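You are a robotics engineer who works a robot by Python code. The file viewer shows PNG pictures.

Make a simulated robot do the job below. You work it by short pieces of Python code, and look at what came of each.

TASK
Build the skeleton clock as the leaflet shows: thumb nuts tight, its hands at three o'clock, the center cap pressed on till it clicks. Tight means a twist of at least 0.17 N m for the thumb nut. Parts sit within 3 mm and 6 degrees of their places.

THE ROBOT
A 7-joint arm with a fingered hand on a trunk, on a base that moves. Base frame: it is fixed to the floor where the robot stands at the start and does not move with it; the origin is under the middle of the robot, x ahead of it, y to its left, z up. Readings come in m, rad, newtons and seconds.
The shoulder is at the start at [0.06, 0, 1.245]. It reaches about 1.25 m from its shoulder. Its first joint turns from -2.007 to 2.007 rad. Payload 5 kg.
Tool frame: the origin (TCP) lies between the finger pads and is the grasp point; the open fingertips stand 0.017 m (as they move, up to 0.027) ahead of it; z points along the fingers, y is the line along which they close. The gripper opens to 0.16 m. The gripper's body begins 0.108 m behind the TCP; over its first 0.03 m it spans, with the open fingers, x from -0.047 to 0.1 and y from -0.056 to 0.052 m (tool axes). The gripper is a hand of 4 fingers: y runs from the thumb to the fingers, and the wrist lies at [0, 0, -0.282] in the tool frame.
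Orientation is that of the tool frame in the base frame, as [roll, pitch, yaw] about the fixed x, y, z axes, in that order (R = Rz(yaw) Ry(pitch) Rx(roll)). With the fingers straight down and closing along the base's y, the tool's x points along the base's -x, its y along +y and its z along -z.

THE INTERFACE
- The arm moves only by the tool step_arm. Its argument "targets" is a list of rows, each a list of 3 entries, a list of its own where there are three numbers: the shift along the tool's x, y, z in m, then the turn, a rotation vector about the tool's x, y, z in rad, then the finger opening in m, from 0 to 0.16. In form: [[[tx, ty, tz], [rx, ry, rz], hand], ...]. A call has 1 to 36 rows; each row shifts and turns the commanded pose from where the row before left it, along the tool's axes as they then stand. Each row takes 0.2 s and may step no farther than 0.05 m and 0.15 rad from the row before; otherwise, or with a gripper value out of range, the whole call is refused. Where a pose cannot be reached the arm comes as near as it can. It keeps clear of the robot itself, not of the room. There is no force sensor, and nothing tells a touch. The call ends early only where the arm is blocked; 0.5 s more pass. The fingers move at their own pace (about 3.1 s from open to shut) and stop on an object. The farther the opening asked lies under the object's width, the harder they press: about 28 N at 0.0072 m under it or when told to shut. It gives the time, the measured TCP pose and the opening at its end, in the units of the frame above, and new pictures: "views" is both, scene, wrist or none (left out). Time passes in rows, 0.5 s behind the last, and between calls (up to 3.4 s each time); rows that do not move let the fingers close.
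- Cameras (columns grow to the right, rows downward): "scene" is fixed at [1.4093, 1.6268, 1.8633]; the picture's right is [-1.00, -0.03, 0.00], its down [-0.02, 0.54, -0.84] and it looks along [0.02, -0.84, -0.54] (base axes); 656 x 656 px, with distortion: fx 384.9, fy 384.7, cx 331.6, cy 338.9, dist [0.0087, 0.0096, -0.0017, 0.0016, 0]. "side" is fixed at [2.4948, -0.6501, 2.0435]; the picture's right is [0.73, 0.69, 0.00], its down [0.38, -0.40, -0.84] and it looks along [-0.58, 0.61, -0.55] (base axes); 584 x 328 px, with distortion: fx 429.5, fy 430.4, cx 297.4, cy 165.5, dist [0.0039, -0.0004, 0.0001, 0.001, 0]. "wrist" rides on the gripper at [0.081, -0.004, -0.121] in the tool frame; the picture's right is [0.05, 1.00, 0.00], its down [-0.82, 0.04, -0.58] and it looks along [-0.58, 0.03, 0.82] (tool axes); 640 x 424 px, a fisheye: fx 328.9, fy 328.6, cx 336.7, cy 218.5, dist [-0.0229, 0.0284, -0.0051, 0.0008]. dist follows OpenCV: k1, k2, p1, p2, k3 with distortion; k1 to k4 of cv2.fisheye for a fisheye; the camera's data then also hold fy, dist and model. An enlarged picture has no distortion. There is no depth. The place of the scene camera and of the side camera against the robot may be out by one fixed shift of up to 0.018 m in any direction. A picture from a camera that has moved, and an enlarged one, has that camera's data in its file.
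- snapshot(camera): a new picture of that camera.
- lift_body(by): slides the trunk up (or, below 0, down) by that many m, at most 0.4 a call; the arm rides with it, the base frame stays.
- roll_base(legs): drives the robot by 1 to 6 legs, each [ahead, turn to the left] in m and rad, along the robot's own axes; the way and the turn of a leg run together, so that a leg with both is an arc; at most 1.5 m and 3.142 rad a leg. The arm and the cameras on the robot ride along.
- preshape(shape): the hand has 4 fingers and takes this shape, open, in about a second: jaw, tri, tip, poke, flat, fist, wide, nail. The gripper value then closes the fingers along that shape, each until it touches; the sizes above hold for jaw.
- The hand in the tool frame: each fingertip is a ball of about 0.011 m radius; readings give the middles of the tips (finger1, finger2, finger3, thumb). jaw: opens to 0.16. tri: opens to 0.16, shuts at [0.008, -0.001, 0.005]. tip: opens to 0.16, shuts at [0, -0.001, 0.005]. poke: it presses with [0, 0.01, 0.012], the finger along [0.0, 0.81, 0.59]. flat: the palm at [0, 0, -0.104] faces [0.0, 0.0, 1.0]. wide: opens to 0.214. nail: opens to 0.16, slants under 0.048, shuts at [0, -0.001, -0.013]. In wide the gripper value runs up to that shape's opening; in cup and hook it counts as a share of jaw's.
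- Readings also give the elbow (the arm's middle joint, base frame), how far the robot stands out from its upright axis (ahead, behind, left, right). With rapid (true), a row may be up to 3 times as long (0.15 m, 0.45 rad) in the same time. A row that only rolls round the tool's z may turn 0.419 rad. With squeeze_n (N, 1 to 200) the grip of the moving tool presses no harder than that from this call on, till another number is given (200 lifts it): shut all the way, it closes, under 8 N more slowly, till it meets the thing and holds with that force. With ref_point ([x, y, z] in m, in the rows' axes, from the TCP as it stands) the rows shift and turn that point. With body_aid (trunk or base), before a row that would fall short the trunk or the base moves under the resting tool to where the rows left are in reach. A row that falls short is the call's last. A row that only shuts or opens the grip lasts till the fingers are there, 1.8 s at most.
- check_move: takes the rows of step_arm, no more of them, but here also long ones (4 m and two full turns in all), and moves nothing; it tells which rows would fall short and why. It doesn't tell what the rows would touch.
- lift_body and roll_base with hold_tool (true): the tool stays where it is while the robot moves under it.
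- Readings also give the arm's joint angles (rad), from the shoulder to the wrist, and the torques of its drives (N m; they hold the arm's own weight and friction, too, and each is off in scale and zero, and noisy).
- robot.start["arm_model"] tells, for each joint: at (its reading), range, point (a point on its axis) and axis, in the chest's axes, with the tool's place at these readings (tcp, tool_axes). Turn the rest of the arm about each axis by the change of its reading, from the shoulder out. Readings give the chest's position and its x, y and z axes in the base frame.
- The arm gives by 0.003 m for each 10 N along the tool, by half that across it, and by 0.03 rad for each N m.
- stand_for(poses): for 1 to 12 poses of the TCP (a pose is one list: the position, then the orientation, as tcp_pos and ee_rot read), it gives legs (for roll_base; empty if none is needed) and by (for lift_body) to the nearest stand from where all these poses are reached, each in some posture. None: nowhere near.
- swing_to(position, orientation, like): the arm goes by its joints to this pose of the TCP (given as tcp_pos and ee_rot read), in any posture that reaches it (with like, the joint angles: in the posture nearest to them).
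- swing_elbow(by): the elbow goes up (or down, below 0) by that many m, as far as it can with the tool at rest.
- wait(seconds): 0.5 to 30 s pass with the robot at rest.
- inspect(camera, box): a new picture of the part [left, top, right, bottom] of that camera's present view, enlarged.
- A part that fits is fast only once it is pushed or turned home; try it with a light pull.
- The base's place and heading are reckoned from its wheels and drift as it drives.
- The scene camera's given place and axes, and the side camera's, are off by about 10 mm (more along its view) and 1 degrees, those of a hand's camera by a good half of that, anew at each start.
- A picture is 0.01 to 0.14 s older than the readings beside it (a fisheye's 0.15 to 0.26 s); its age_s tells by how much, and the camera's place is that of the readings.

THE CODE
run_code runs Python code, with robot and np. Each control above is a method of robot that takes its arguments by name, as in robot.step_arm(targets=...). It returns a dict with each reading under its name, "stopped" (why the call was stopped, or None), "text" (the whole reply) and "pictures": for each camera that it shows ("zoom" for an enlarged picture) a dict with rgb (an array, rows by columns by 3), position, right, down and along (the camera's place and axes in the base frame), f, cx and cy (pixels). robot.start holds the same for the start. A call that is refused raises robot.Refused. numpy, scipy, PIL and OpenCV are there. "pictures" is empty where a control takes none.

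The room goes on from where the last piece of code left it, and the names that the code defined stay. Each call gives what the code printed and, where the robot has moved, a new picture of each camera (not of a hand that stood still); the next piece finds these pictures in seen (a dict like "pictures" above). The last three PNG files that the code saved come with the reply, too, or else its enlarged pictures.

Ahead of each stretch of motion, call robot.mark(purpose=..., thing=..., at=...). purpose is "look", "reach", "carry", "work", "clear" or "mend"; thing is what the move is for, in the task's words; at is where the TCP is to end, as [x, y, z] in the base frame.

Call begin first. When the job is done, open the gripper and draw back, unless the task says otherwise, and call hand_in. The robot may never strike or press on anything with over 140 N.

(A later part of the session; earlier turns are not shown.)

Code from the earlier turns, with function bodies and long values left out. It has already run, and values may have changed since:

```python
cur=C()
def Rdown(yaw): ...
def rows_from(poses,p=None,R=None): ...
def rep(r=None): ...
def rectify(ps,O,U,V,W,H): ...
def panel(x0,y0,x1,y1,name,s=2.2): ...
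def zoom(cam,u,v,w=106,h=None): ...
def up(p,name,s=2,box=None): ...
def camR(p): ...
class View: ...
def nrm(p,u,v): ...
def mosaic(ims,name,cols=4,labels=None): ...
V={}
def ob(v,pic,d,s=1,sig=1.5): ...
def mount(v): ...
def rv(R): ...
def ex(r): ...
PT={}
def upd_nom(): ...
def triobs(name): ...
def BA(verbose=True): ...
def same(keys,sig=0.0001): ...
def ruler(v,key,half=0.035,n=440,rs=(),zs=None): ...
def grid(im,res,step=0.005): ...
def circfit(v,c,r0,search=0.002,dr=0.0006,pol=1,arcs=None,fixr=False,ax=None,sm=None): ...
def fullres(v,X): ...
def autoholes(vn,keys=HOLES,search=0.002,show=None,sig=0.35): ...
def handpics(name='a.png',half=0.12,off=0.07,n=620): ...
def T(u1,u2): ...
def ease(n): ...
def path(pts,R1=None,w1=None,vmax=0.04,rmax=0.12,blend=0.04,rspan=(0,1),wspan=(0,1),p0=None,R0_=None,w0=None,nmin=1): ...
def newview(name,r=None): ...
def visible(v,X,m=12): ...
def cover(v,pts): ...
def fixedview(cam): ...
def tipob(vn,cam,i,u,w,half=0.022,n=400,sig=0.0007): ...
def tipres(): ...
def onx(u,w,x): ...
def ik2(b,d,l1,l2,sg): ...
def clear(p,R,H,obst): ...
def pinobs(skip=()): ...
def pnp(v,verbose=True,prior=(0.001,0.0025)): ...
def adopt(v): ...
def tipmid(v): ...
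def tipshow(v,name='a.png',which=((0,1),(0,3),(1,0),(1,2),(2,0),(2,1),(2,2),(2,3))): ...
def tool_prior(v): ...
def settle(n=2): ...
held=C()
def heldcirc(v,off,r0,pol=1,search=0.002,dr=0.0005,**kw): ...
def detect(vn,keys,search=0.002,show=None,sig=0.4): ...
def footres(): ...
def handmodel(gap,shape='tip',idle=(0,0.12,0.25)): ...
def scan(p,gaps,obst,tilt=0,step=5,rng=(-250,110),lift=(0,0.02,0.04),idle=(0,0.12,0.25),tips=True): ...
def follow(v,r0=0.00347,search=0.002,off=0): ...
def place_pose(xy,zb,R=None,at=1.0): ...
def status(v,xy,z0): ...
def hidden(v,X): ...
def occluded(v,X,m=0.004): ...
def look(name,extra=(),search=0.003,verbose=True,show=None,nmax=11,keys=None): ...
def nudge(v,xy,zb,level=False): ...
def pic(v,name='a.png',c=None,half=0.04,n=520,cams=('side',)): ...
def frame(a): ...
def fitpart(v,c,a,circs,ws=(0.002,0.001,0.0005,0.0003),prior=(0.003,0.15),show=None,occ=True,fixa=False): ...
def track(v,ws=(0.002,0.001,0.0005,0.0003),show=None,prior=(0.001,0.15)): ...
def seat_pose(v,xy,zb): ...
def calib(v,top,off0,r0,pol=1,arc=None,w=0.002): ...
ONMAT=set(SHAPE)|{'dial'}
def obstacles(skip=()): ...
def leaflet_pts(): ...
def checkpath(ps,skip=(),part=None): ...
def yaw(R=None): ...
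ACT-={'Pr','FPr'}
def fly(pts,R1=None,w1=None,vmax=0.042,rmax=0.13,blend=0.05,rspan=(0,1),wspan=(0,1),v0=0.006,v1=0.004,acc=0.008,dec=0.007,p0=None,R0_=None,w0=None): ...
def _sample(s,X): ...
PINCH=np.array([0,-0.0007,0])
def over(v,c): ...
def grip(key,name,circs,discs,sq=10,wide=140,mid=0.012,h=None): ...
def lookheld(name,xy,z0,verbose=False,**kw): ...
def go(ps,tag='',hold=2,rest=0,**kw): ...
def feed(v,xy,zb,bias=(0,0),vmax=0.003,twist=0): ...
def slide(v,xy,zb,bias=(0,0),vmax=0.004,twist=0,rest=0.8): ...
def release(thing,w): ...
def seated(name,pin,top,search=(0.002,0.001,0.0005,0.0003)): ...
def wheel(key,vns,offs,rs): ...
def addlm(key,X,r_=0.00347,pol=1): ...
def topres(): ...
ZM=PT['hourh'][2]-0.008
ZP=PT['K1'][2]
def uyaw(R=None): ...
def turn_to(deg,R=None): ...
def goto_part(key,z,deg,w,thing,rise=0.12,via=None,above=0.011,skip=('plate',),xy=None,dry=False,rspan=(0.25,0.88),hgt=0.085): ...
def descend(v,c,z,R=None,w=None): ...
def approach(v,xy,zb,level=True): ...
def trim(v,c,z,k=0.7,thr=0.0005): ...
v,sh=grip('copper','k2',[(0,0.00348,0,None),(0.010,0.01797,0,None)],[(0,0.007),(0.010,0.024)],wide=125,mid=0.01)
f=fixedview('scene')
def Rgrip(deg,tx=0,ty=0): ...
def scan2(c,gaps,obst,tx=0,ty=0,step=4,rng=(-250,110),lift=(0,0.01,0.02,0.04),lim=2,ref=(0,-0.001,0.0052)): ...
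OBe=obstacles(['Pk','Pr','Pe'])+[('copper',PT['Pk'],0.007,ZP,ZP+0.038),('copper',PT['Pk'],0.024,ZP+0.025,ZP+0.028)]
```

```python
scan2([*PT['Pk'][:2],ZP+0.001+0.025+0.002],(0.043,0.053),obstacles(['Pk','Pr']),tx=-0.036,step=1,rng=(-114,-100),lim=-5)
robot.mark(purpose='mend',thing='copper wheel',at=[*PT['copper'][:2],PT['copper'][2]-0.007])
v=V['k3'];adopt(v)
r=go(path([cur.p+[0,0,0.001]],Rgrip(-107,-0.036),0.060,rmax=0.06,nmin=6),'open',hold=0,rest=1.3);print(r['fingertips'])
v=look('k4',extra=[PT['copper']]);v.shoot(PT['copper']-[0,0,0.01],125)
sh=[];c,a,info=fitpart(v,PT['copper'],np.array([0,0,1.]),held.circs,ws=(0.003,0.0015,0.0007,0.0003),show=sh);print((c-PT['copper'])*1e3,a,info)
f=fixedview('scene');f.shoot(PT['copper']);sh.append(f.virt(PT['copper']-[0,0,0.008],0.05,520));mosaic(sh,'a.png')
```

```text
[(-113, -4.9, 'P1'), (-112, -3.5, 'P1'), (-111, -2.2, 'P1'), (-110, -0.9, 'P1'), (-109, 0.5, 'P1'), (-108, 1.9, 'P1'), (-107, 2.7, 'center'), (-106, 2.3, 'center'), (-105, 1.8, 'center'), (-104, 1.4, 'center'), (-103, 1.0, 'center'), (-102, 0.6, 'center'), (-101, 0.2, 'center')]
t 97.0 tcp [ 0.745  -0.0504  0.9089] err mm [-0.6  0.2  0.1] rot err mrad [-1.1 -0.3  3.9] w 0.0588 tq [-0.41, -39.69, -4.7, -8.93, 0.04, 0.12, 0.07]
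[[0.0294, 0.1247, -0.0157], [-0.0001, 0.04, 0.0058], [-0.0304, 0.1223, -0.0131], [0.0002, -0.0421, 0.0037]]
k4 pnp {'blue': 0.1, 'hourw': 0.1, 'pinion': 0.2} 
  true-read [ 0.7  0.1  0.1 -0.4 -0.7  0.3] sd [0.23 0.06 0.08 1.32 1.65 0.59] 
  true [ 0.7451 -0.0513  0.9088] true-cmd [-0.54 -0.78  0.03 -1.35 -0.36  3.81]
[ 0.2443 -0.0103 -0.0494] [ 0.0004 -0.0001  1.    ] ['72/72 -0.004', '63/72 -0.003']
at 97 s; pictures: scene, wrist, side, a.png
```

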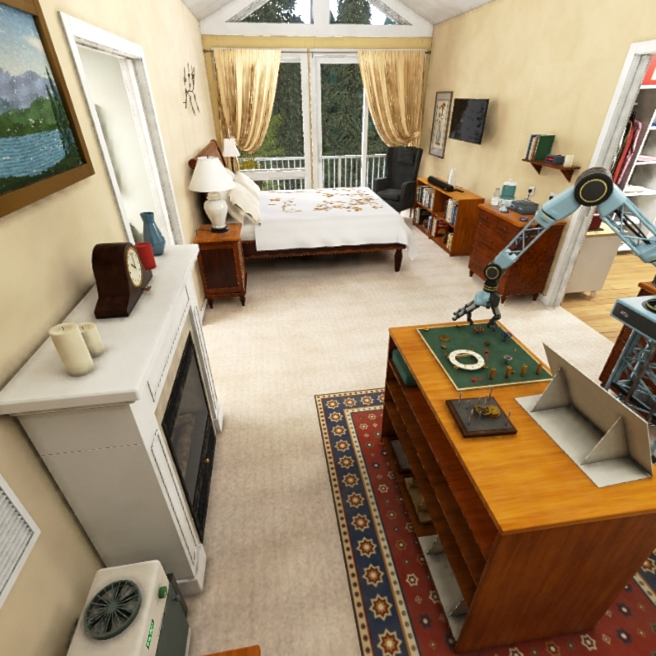

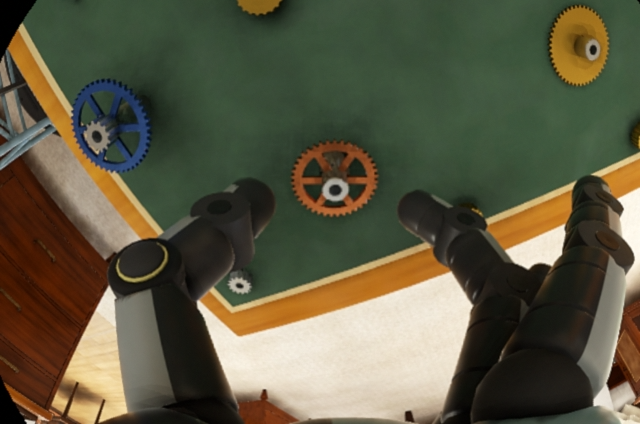

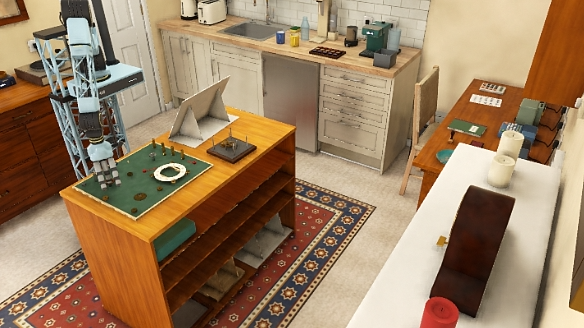

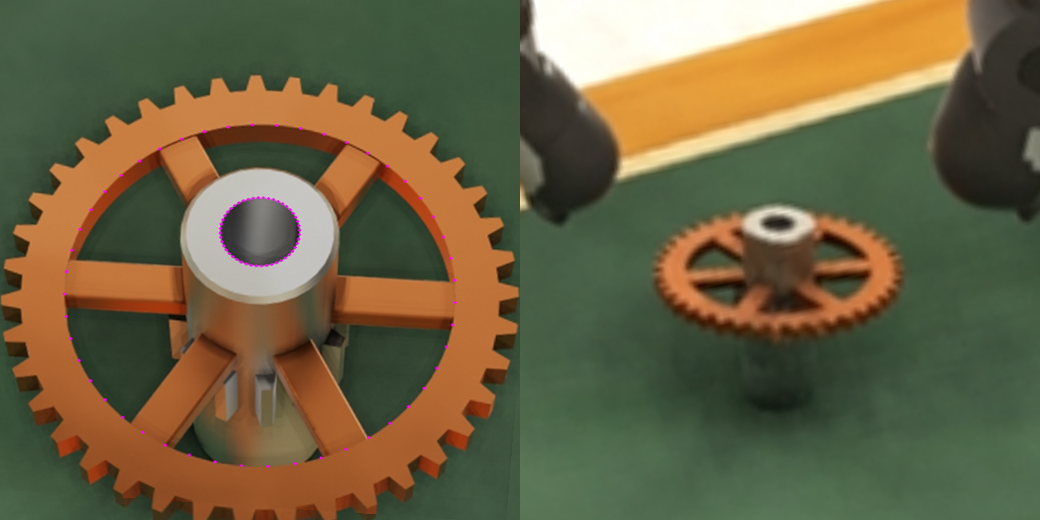

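```python
PINCH=np.array([0,-0.0009,0.0052]);POS={'copper':c.copy()}
def over(v,c):
    P=v.tp+v.tR@PINCH;d=v.tR.T@(np.r_[c[:2],P[2]]-P);f=np.array(v.read['fingertips'])[[1,3]]@v.tR.T+v.tp
    print('part off the pinch (tool x,y) mm',np.round(d[:2]*1e3,2),'pinch over top',round((P[2]-c[2])*1e3,2),'balls (read) over top',np.round((f[:,2]-c[2])*1e3,1),'tilt',np.round(v.tR[:2,2]*1e3,1));return d
def descend(v,c,z,R=None,w=None,k=0.8,vmax=0.005,skip=None):
    adopt(v);R=cur.R if R is None else R;tg=np.r_[c[:2],z]-R@PINCH;tg[:2]=cur.p[:2]+(tg-cur.p)[:2]*k;dz=cur.p[2]-tg[2]
    ps=path([tg+[0,0,dz*0.55],tg] if dz>0.004 else [tg],R,w,vmax=vmax,blend=0.003,rspan=(0,0.6),wspan=(0,0.5),nmin=2)
    if skip: checkpath(ps,skip)
    return go(ps,'down',hold=0,rest=1.2)
def trim(v,c,z,k=0.75,thr=0.0006):
    adopt(v);tg=np.r_[c[:2],z]-cur.R@PINCH;d=tg-cur.p
    if np.linalg.norm(d)>thr: go([(cur.p+d*[k,k,1],cur.R,cur.w)],'trim',hold=0,rest=0.7)
def grip(key,name,circs,discs,sq=10,wide=140,mid=0.012,h=None,ws=(0.002,0.001,0.0005,0.0003)):
    c=POS.get(key,PT[key])
    r=go([(cur.p,cur.R,0.0)],'close',hold=0,rest=0.6,squeeze_n=sq);print(r['fingertips'])
    ACT.discard(key);ONMAT.discard(key);held.on=False
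    v=look(name,extra=[c],verbose=False);held.key=key;held.wide=wide;held.mid=mid
    if wide: v.shoot(c-[0,0,mid],wide)
    held.c=v.tR.T@(c-v.tp);held.a=v.tR.T@np.array([0,0,1.]);held.h=h or PT[key][2]-ZM;held.circs=circs;held.discs=discs;held.on=True
    sh=[];track(v,show=sh,ws=ws);status(v,c,ZM);print('  top in tool',np.round(held.c*1e3,2))
    for cam in ('side','scene'):
        f=fixedview(cam);f.shoot(c);sh.append(f.virt(c-[0,0,0.008],0.05,520))
    mosaic(sh,'a.png');return v
zb=c[2]-0.0122
r=descend(v,c,zb,Rgrip(-107,-0.036),0.056,skip=['copper'])
v=look('k5',extra=[c],verbose=False);d=over(v,c);print(r['fingertips']);pic(v,c=c-[0,0,0.01],half=0.05,cams=('side','scene'))
```

```text
rows 8 least clearance mm 6.9 nB row 7 leaflet 377
t 99.9 tcp [ 0.745  -0.0522  0.8821] err mm [-0.4 -1.4  0.3] rot err mrad [-2.1  0.  -4.1] w 0.0557 tq [-0.26, -40.44, -4.46, -8.68, 0.12, 0.12, 0.09]
part off the pinch (tool x,y) mm [ 0.69 -0.53] pinch over top -12.54 balls (read) over top [-11.9 -12.4] tilt [ 35.9 -12.2]
[[0.0291, 0.1238, -0.0141], [0.0001, 0.0389, 0.0061], [-0.0298, 0.1221, -0.0119], [0.0001, -0.0405, 0.0036]]
at 100 s; pictures: scene, wrist, side, a.png
```

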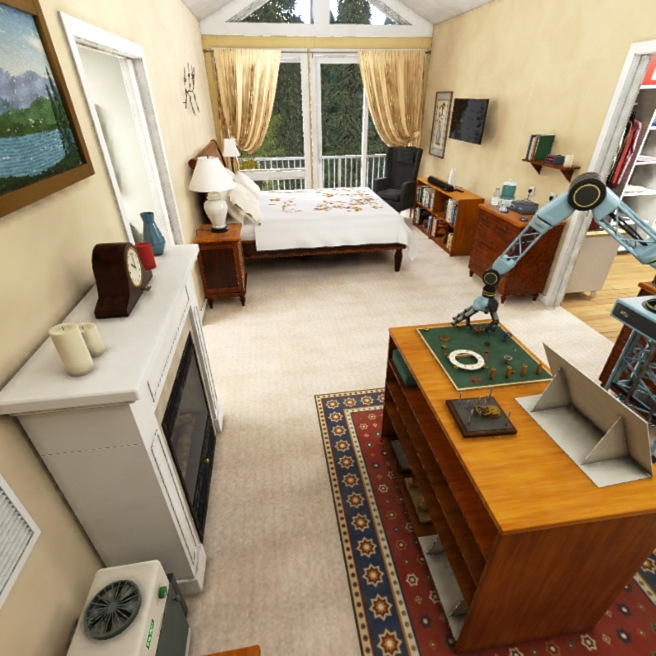

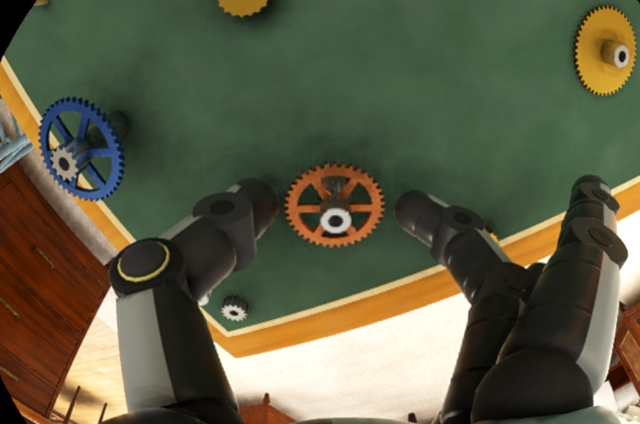

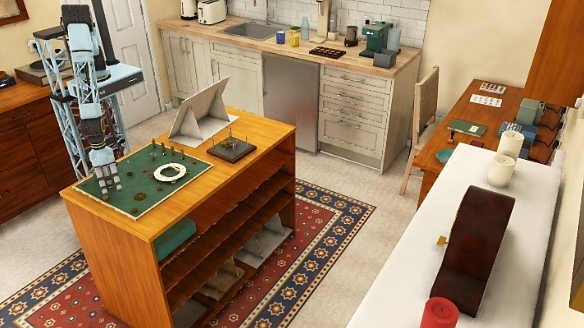

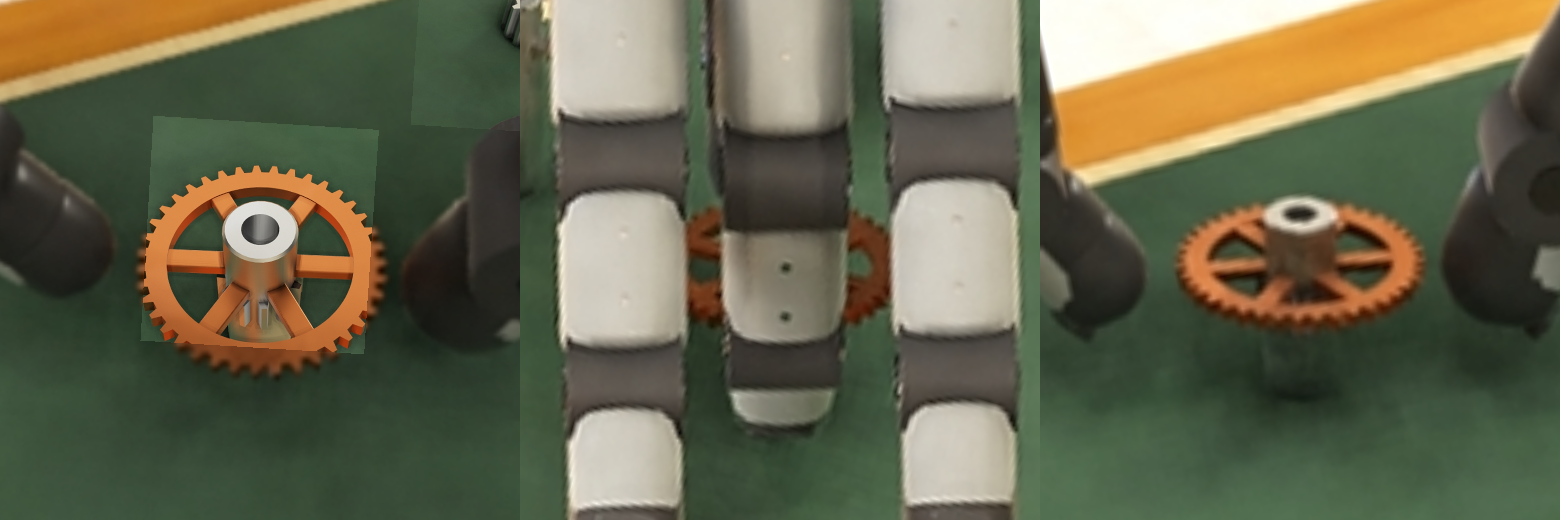

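```python
v=grip('copper','k6',[(0,0.00348,0,None),(0.010,0.01797,0,None)],[(0,0.007),(0.010,0.024)],sq=7,wide=125,mid=0.01)
```

```text
t 102.0 tcp [ 0.7449 -0.0522  0.882 ] err mm [-0.5 -1.4  0.2] rot err mrad [-2.1  0.  -4.1] w 0.0397 tq [-0.4, -40.51, -4.73, -8.78, 0.05, 0.15, 0.08]
[[0.0303, 0.0999, 0.003], [0.0008, 0.0296, 0.0062], [-0.03, 0.1023, 0.001], [-0.0007, -0.0333, 0.0034]]
  held: moved [ 0.25  1.47 -0.15] turned mrad [12.  40.3] ['72/72 -0.011', '63/72 -0.006']
bottom off axis mm [-0.09 -0.17] height over seat 0.19 tilt mrad [42.1 -0.5]
  top in tool [ 0.93  0.58 -7.7 ]
at 102 s; pictures: scene, wrist, side, a.png
```

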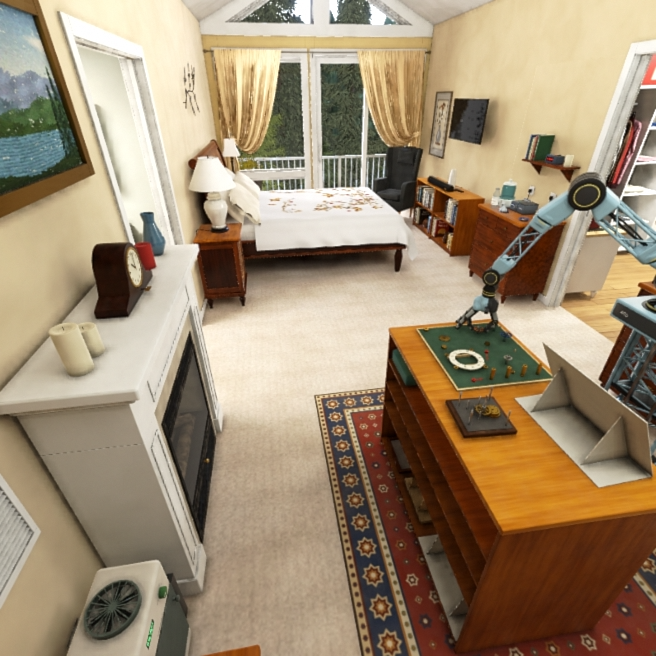

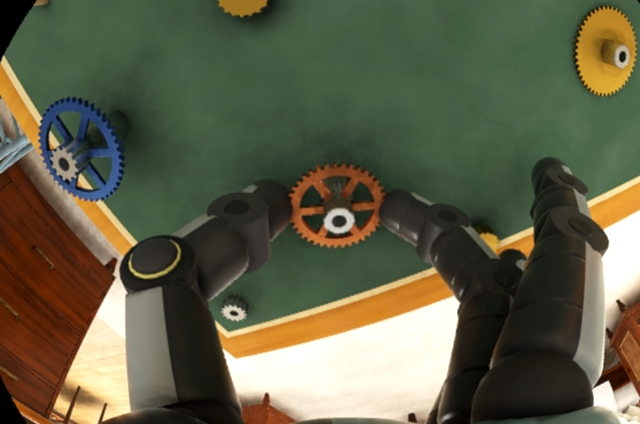

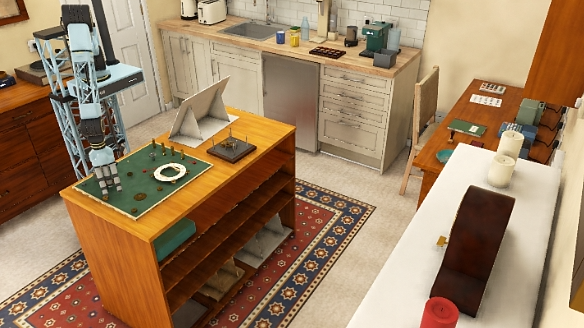

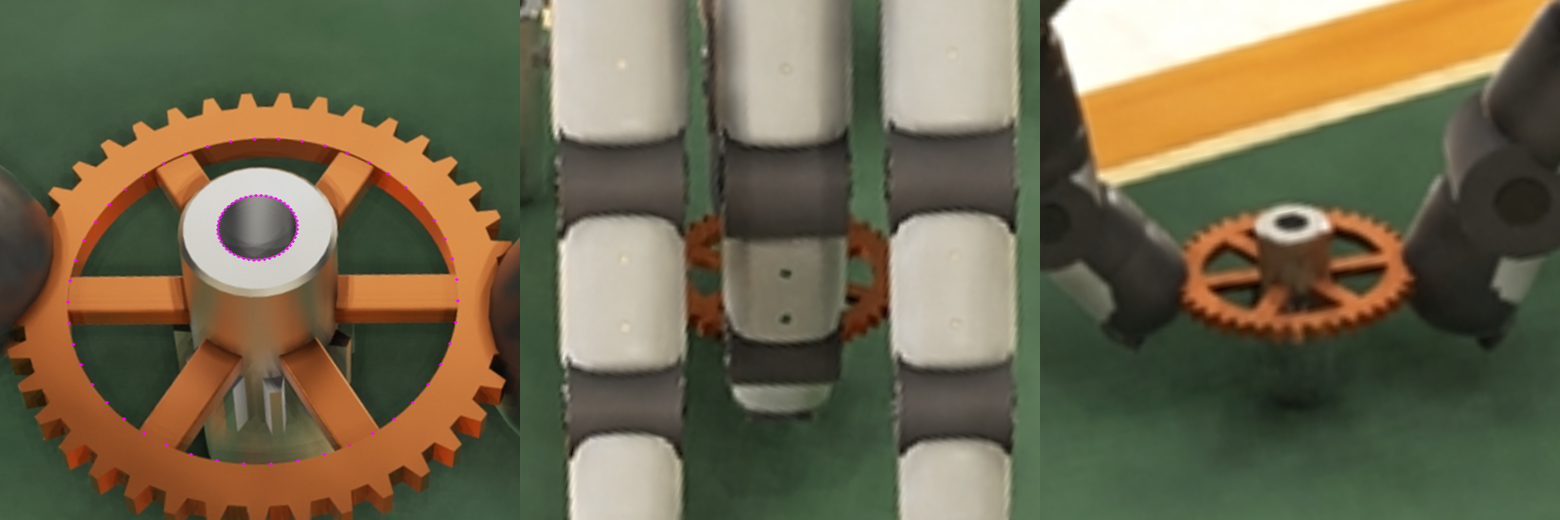

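```python
adopt(V['k6'])
robot.mark(purpose='carry',thing='copper wheel',at=[*PT['Pk'][:2],ZP+0.032])
r=go(path([cur.p+[0,0,0.006]],vmax=0.003),'lift',hold=0,rest=1.5)
v=lookheld('k7',POS['copper'],ZM)
```

```text
t 104.3 tcp [ 0.7471 -0.0508  0.8872] err mm [ 1.4  0.7 -0.1] rot err mrad [-0.7  1.3  0.8] w 0.0397 tq [-0.26, -40.5, -4.77, -8.68, 0.06, 0.11, 0.08]
  held: moved [ 0.26  0.04 -0.13] turned mrad [13.  -1.5] ['72/72 -0.010', '61/72 -0.004']
bottom off axis mm [-0.07  0.14] height over seat 6.17 tilt mrad [44.6 12.3]
  landmarks 3 top off axis [1.58 0.59]
at 104 s; pictures: scene, wrist, side, a.png
```

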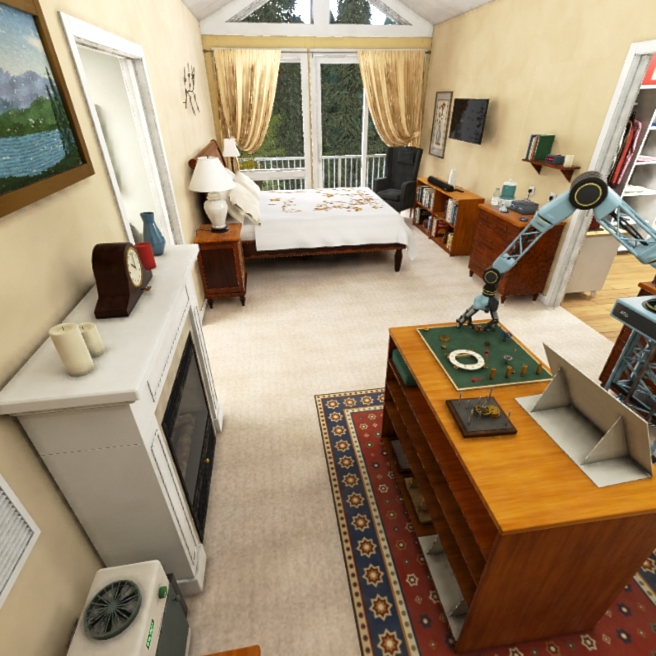

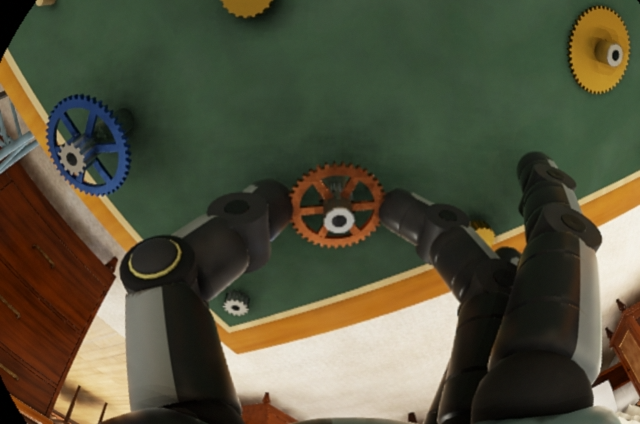

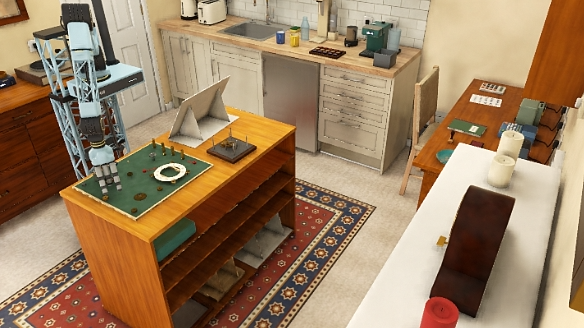

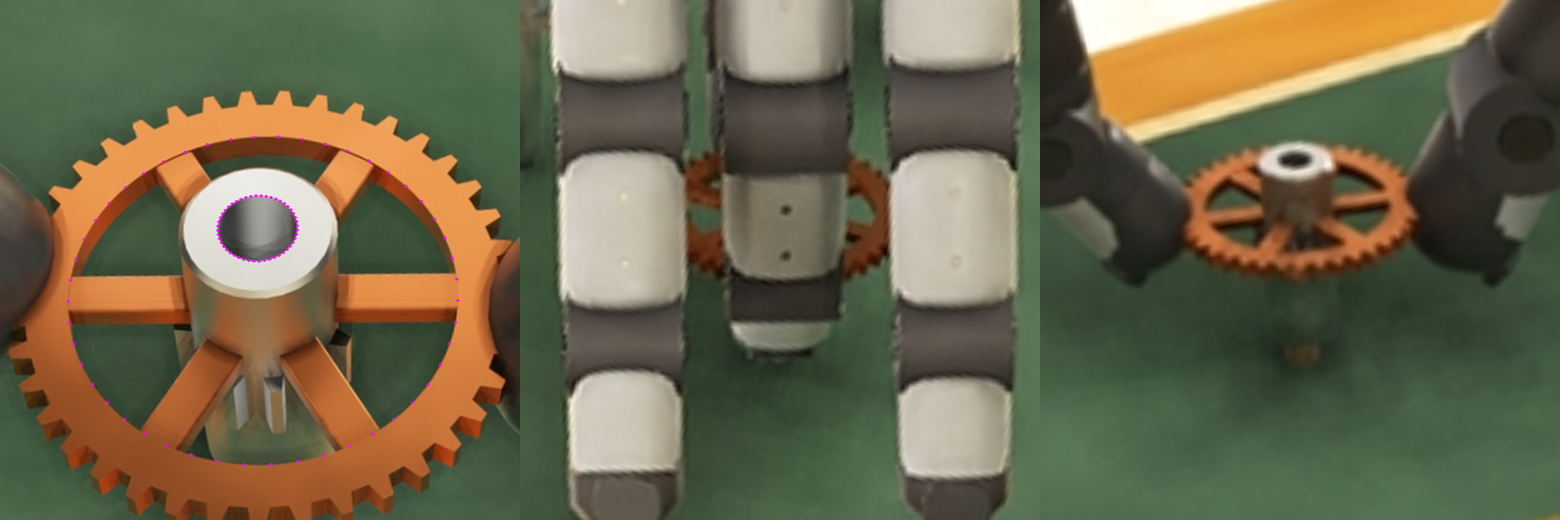

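```python
def best_yaw(xy,zb,gaps,skip,rng,step=1,extra=()):
    out=[];ob_=obstacles(skip)+list(extra);Hs=[handmodel(g)[0] for g in gaps]
    for a_ in np.arange(rng[0],rng[1]+0.01,step):
        p,R=place_pose(xy,zb,Rdown(np.radians(a_)));b=min(clear(p+[0,0,l],R,H,ob_) for H in Hs for l in (0,0.01,0.02,0.04))
        out.append((float(a_),round(float(b[0])*1e3,1),b[1]))
    out.sort(key=lambda t:-t[1]);print(out[:5]);return out[0][0]
def carry(v,xy,zb,deg,thing,via=None,ztop=1.005,skip=('plate',),rspan=(0.15,0.8),final=None,dry=False):
    adopt(v);tg,Rt=place_pose(xy,zb,Rdown(np.radians(deg)));top=max(ztop,tg[2]+0.03)
    via=[[0.85,0.30,top]] if via is None else via
    ps=fly([np.r_[cur.p[:2],min(top,cur.p[2]+0.11)]]+via+[np.r_[tg[:2],top+0.02],tg],turn_to(deg,Rt),rspan=rspan,v0=0.005,vmax=0.038,acc=0.006,dec=0.005,blend=0.045)
    checkpath(ps,skip);txt=robot.check_move(targets=rows_from(ps[:36]))['text'].split('\n')[0];print(txt)
    if dry or 'every row' not in txt: return None
    robot.mark(purpose='carry',thing=thing,at=list(final if final is not None else tg))
    r=go(ps,'carry',hold=0,rest=1.4);print(r['joint angles']);return r
deg=best_yaw(PT['Pk'],ZP+0.003,(0.040,0.050),['Pk','Pr'],(-114,-100))
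ZK=PT['Pk'][2]+0.001
r=carry(V['k7'],PT['Pk'],ZK+0.007,deg,'copper wheel',final=[*PT['Pk'][:2],ZP+0.031])
v=lookheld('k8',PT['Pk'],ZK,verbose=True)
```

```text
[(-107.0, 0.6, 'center'), (-106.0, 0.2, 'center'), (-108.0, 0.1, 'P1'), (-105.0, -0.3, 'center'), (-104.0, -0.7, 'center')]
rows 27 least clearance mm 12.5 P1 row 26 leaflet 120
every row is in reach
t 111.5 tcp [0.9175 0.5788 0.9398] err mm [-0.3  0.7 -0. ] rot err mrad [-0.2 -4.2  6.9] w 0.0391 tq [-0.19, -48.31, -6.27, -13.06, -0.09, 0.08, 0.06]
[-0.344, 0.99, -0.183, 1.316, 0.173, 0.782, 0.623]
k8 pnp {'Pc': 0.2, 'Pb': 0.1, 'TPc': 0.0, 'P8': 0.2, 'TPa': 0.3, 'FP11': 0.3, 'TPb': 0.3, 'FPk': 0.2, 'FP8': 0.0} 
  true-read [0.7 1.3 0.4 1.  0.5 0.7] sd [0.07 0.09 0.09 1.14 1.06 0.87] 
  true [0.9169 0.5796 0.9403] true-cmd [-0.9   1.45  0.44  2.32 -3.32  6.09]
  held: moved [0.01 0.18 0.1 ] turned mrad [6.9 1.6] ['72/72 -0.011', '62/72 -0.007']
bottom off axis mm [-0.76  1.25] height over seat 7.36 tilt mrad [0.3 3.9]
  landmarks 9 top off axis [-0.75  1.39]
at 111 s; pictures: scene, wrist, side, a.png
```

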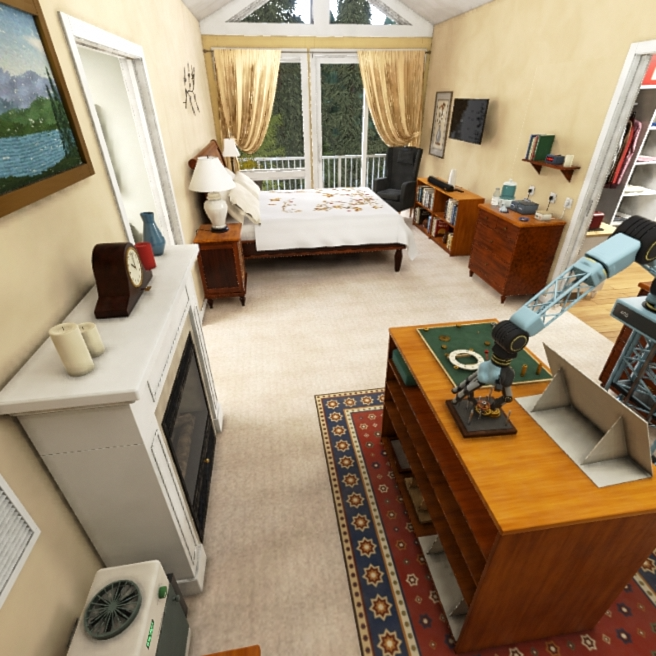

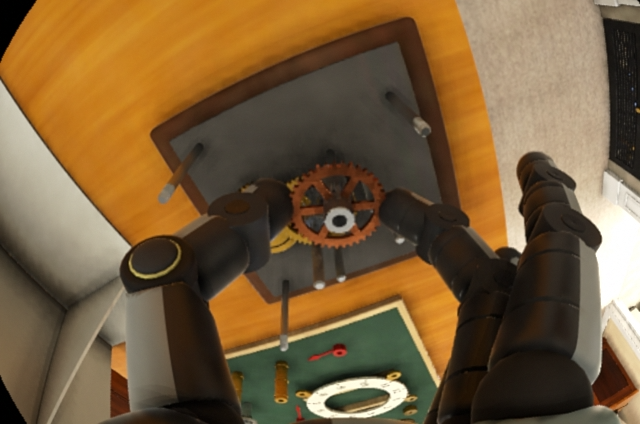

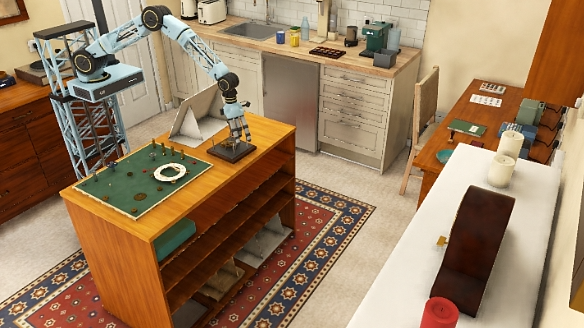

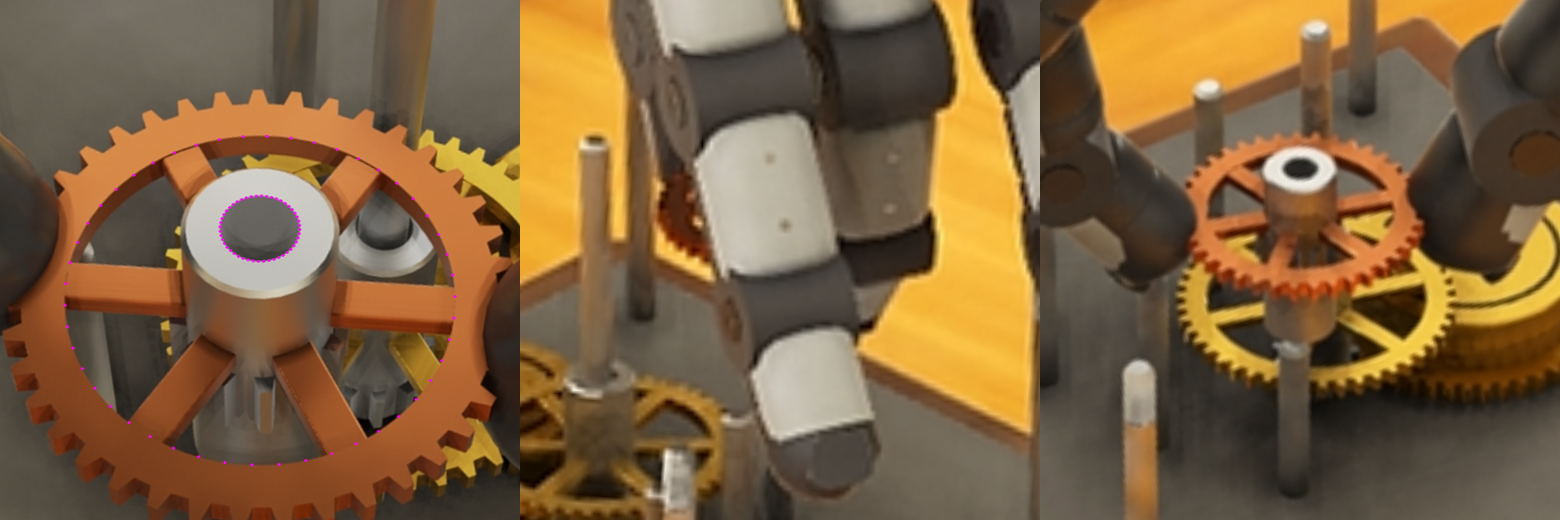

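```python
def bottom(v): return v.tp+v.tR@(held.c-held.a*held.h)
def approach(v,xy,zb,level=True,k=0.85):
    adopt(v);b=bottom(v);aim=b[:2]+(np.array(xy[:2])-b[:2])*k;tg,Rt=place_pose(aim,zb)
    if not level or np.linalg.norm((v.tR@held.a)[:2])<0.008: Rt=cur.R;tg=np.r_[aim,zb]-Rt@(held.c-held.a*held.h)
    return go(path([tg],Rt,vmax=0.003,nmin=2),'align',hold=0,rest=1.4)
def feed(v,xy,zb,bias=(0,0),vmax=0.003,twist=0,k=0.7):
    adopt(v);b=bottom(v);aim=b[:2]+(np.array(xy[:2])+bias-b[:2])*k;tg=np.r_[aim,zb]-cur.R@(held.c-held.a*held.h)
    m=tg.copy();m[2]=cur.p[2]-0.0005
    return go([(m,cur.R,cur.w)]+path([tg],twist or None,p0=m,vmax=vmax),'feed',hold=0,rest=1.0)
def enter(v,pin,ztip,tag,depth=0.008,tol=0.0009,**kw):
    for i in range(3):
        r=approach(v,PT[pin],ztip+(0.0025 if i==0 else 0.0018));v=lookheld(tag+'a%d'%i,PT[pin],ztip,**kw)
        if np.linalg.norm((bottom(v)-PT[pin])[:2])<tol: break
    else: print('not aligned');return v
    r=feed(v,PT[pin],ztip-depth);return lookheld(tag+'f',PT[pin],ztip,**kw)
v=enter(V['k8'],'Pk',ZK,'k9')
```

```text
t 113.7 tcp [0.9171 0.5786 0.9344] err mm [-0.5  0.1 -1. ] rot err mrad [-2.5 -0.9  0.8] w 0.0396 tq [-0.18, -48.46, -6.38, -12.88, -0.04, 0.05, 0.1]
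  held: moved [-0.01 -0.08 -0.04] turned mrad [-1.  -2.1] ['72/72 -0.011', '60/72 -0.007']
bottom off axis mm [-0.28 -0.18] height over seat 2.35 tilt mrad [-2.3  3.7]
  landmarks 10 top off axis [-0.37 -0.04]
t 116.0 tcp [0.9179 0.5776 0.9248] err mm [ 0.3 -0.7 -0.1] rot err mrad [-2.4 -0.6  0.7] w 0.0396 tq [0.09, -48.38, -6.66, -13.16, -0.05, -0.01, 0.07]
  held: moved [-0.34  0.    0.03] turned mrad [-26.    4.9] ['72/72 -0.012', '61/72 -0.007']
bottom off axis mm [ 0.52 -0.07] height over seat -8.23 tilt mrad [ -4.4 -22.4]
  landmarks 11 top off axis [ 0.35 -0.89]
at 116 s; pictures: scene, wrist, side, a.png
```

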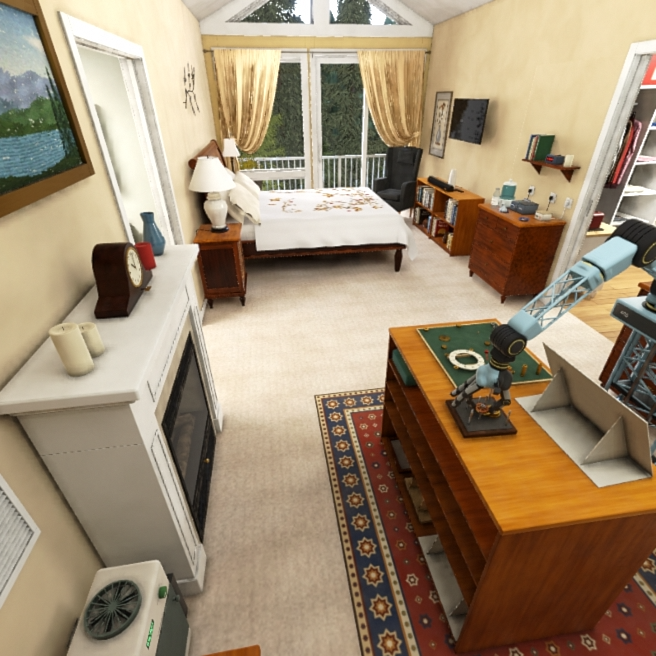

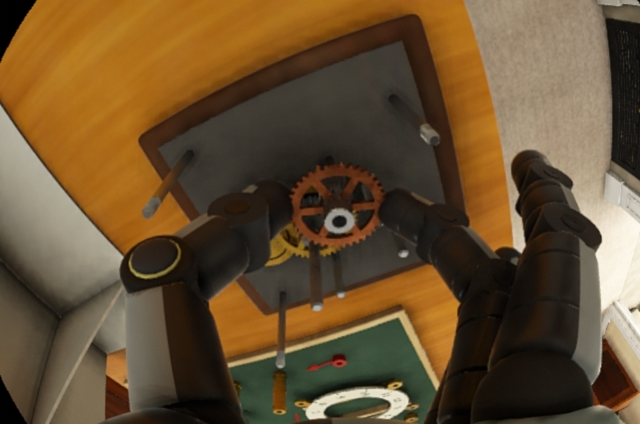

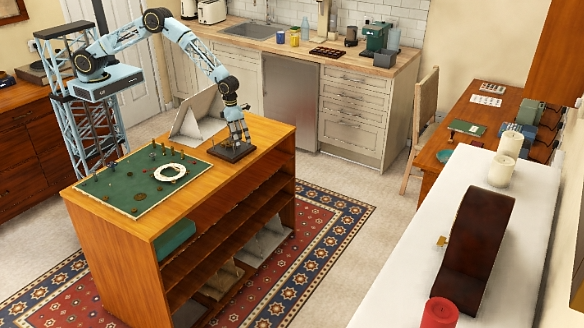

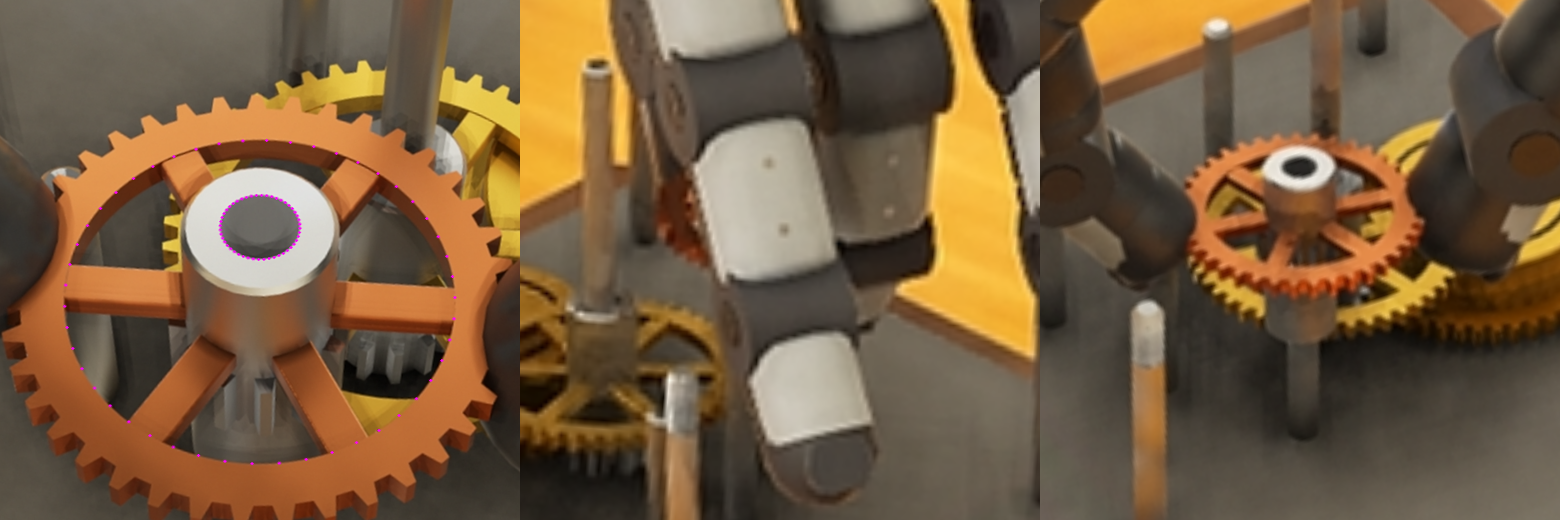

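```python
def slide(v,xy,zb,bias=(0,0),vmax=0.004,twist=0,rest=0.9,k=0.8):
    adopt(v);t=np.clip((held.c[2]-PINCH[2])/held.a[2],0,held.h);q=held.c-held.a*t;P=cur.p+cur.R@q
    aim=P[:2]+(np.array(xy[:2])+bias-P[:2])*k;tg=np.r_[aim,zb+held.h-t]-cur.R@q;m=tg.copy();m[2]=max(tg[2],cur.p[2]-0.004)
    return go(path([m,tg] if m[2]>tg[2]+1e-4 else [tg],twist or None,vmax=vmax,blend=0.002),'slide',hold=0,rest=rest)
r=slide(v,PT['Pk'],ZP+0.001+0.004)
v=lookheld('k10',PT['Pk'],ZP+0.001);print(r['fingertips'])
for g_ in (0.040,0.051): print(clear(v.tp,v.tR,handmodel(g_)[0],obstacles(['Pk','plate','Pr'])))
```

```text
t 118.8 tcp [0.9163 0.579  0.9011] err mm [-1.6  0.9  0.2] rot err mrad [-2.1 -1.2  0.3] w 0.0396 tq [-0.62, -47.94, -5.63, -11.65, 0.13, 0.35, 0.09]
  held: moved [ 0.41  0.6  -0.28] turned mrad [13.7  0.2] ['72/72 -0.009', '62/72 +0.000']
bottom off axis mm [-0.58  0.13] height over seat 4.52 tilt mrad [-1.1 -9.7]
  landmarks 10 top off axis [-0.62 -0.23]
[[0.0296, 0.095, 0.0056], [0.0008, 0.0296, 0.0062], [-0.0303, 0.1034, 0.0017], [0.0001, -0.0319, 0.0042]]
(np.float64(0.0015798433097488802), 'P1')
(np.float64(0.0015798433097488802), 'P1')
at 119 s; pictures: scene, wrist, side, a.png
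```

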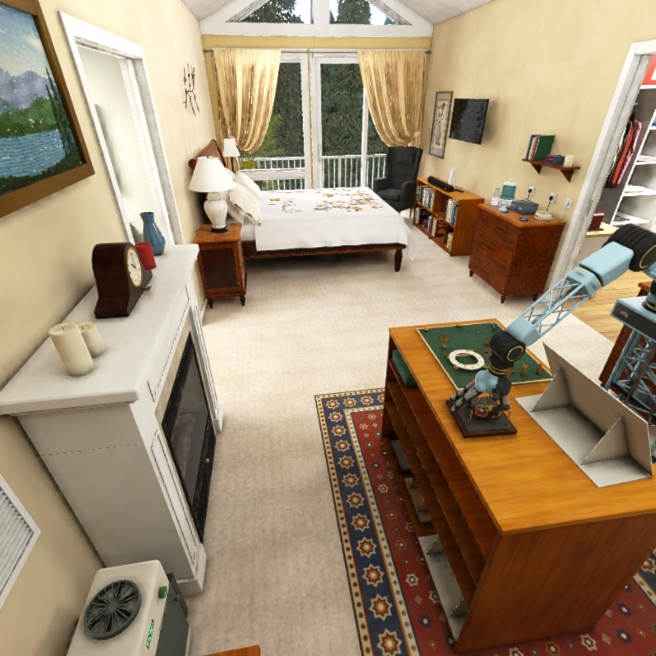

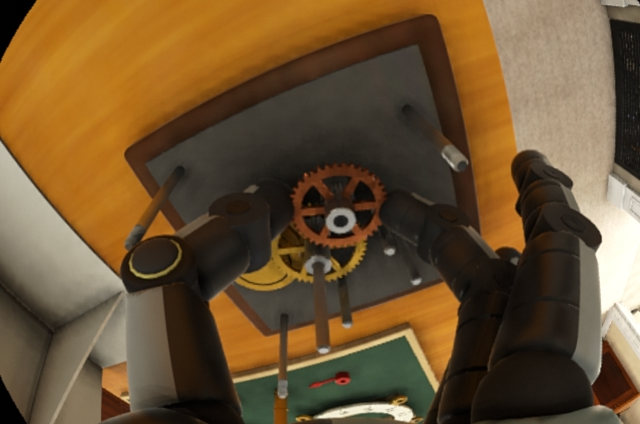

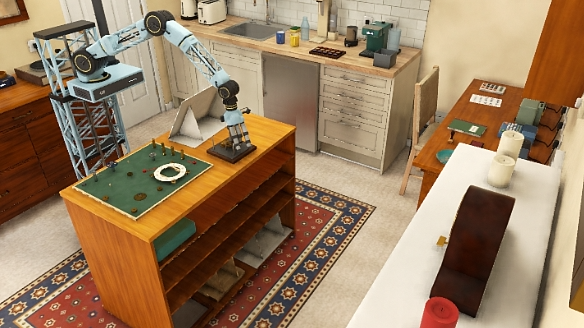

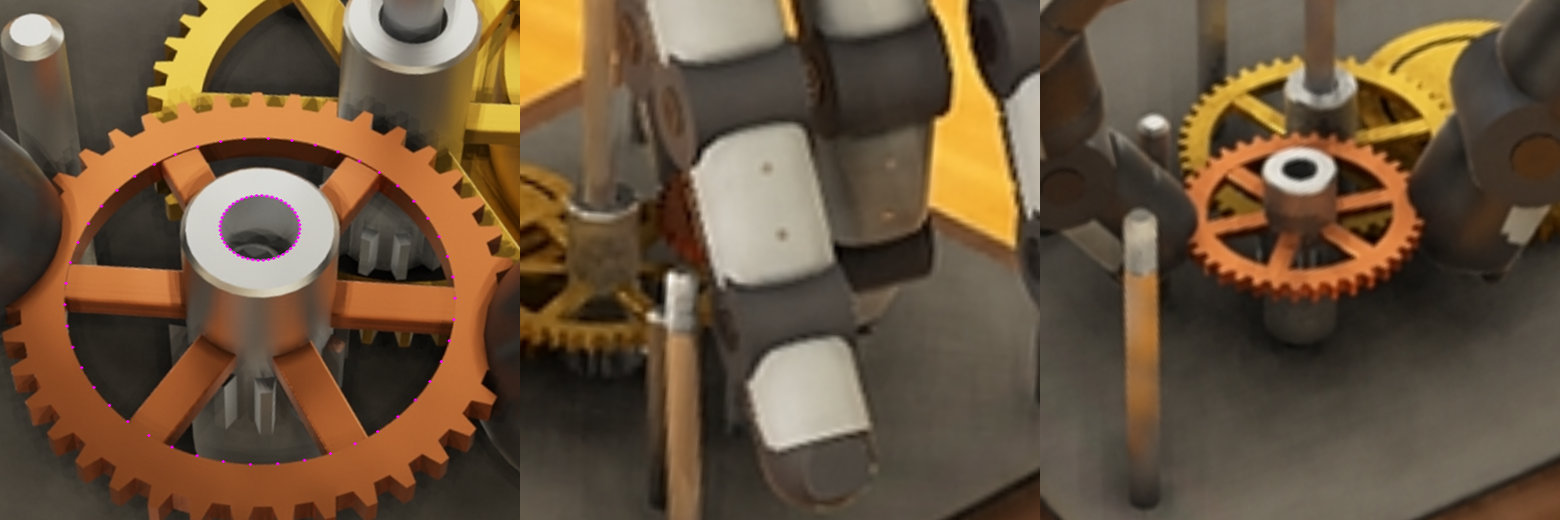

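```python
r=release('copper wheel',0.051);print(r['fingertips'])
v,c=seated('k11','Pk',ZP+0.038)
```

```text
t 120.8 tcp [0.916  0.579  0.9012] err mm [-1.9  0.9  0.3] rot err mrad [-2.1 -1.2  0.3] w 0.0498 tq [-0.25, -48.23, -6.42, -12.41, -0.06, 0.08, 0.07]
[[0.0296, 0.116, -0.007], [-0.0004, 0.0361, 0.0071], [-0.03, 0.1209, -0.012], [0.0005, -0.0381, 0.0035]]
let go: top off axis [-0.39 -0.17] top over plate 38.04 bottom 1.08 tilt [0.1 1. ] ['72/72 -0.005', '64/72 -0.003']
at 121 s; pictures: scene, wrist, side, a.png
```

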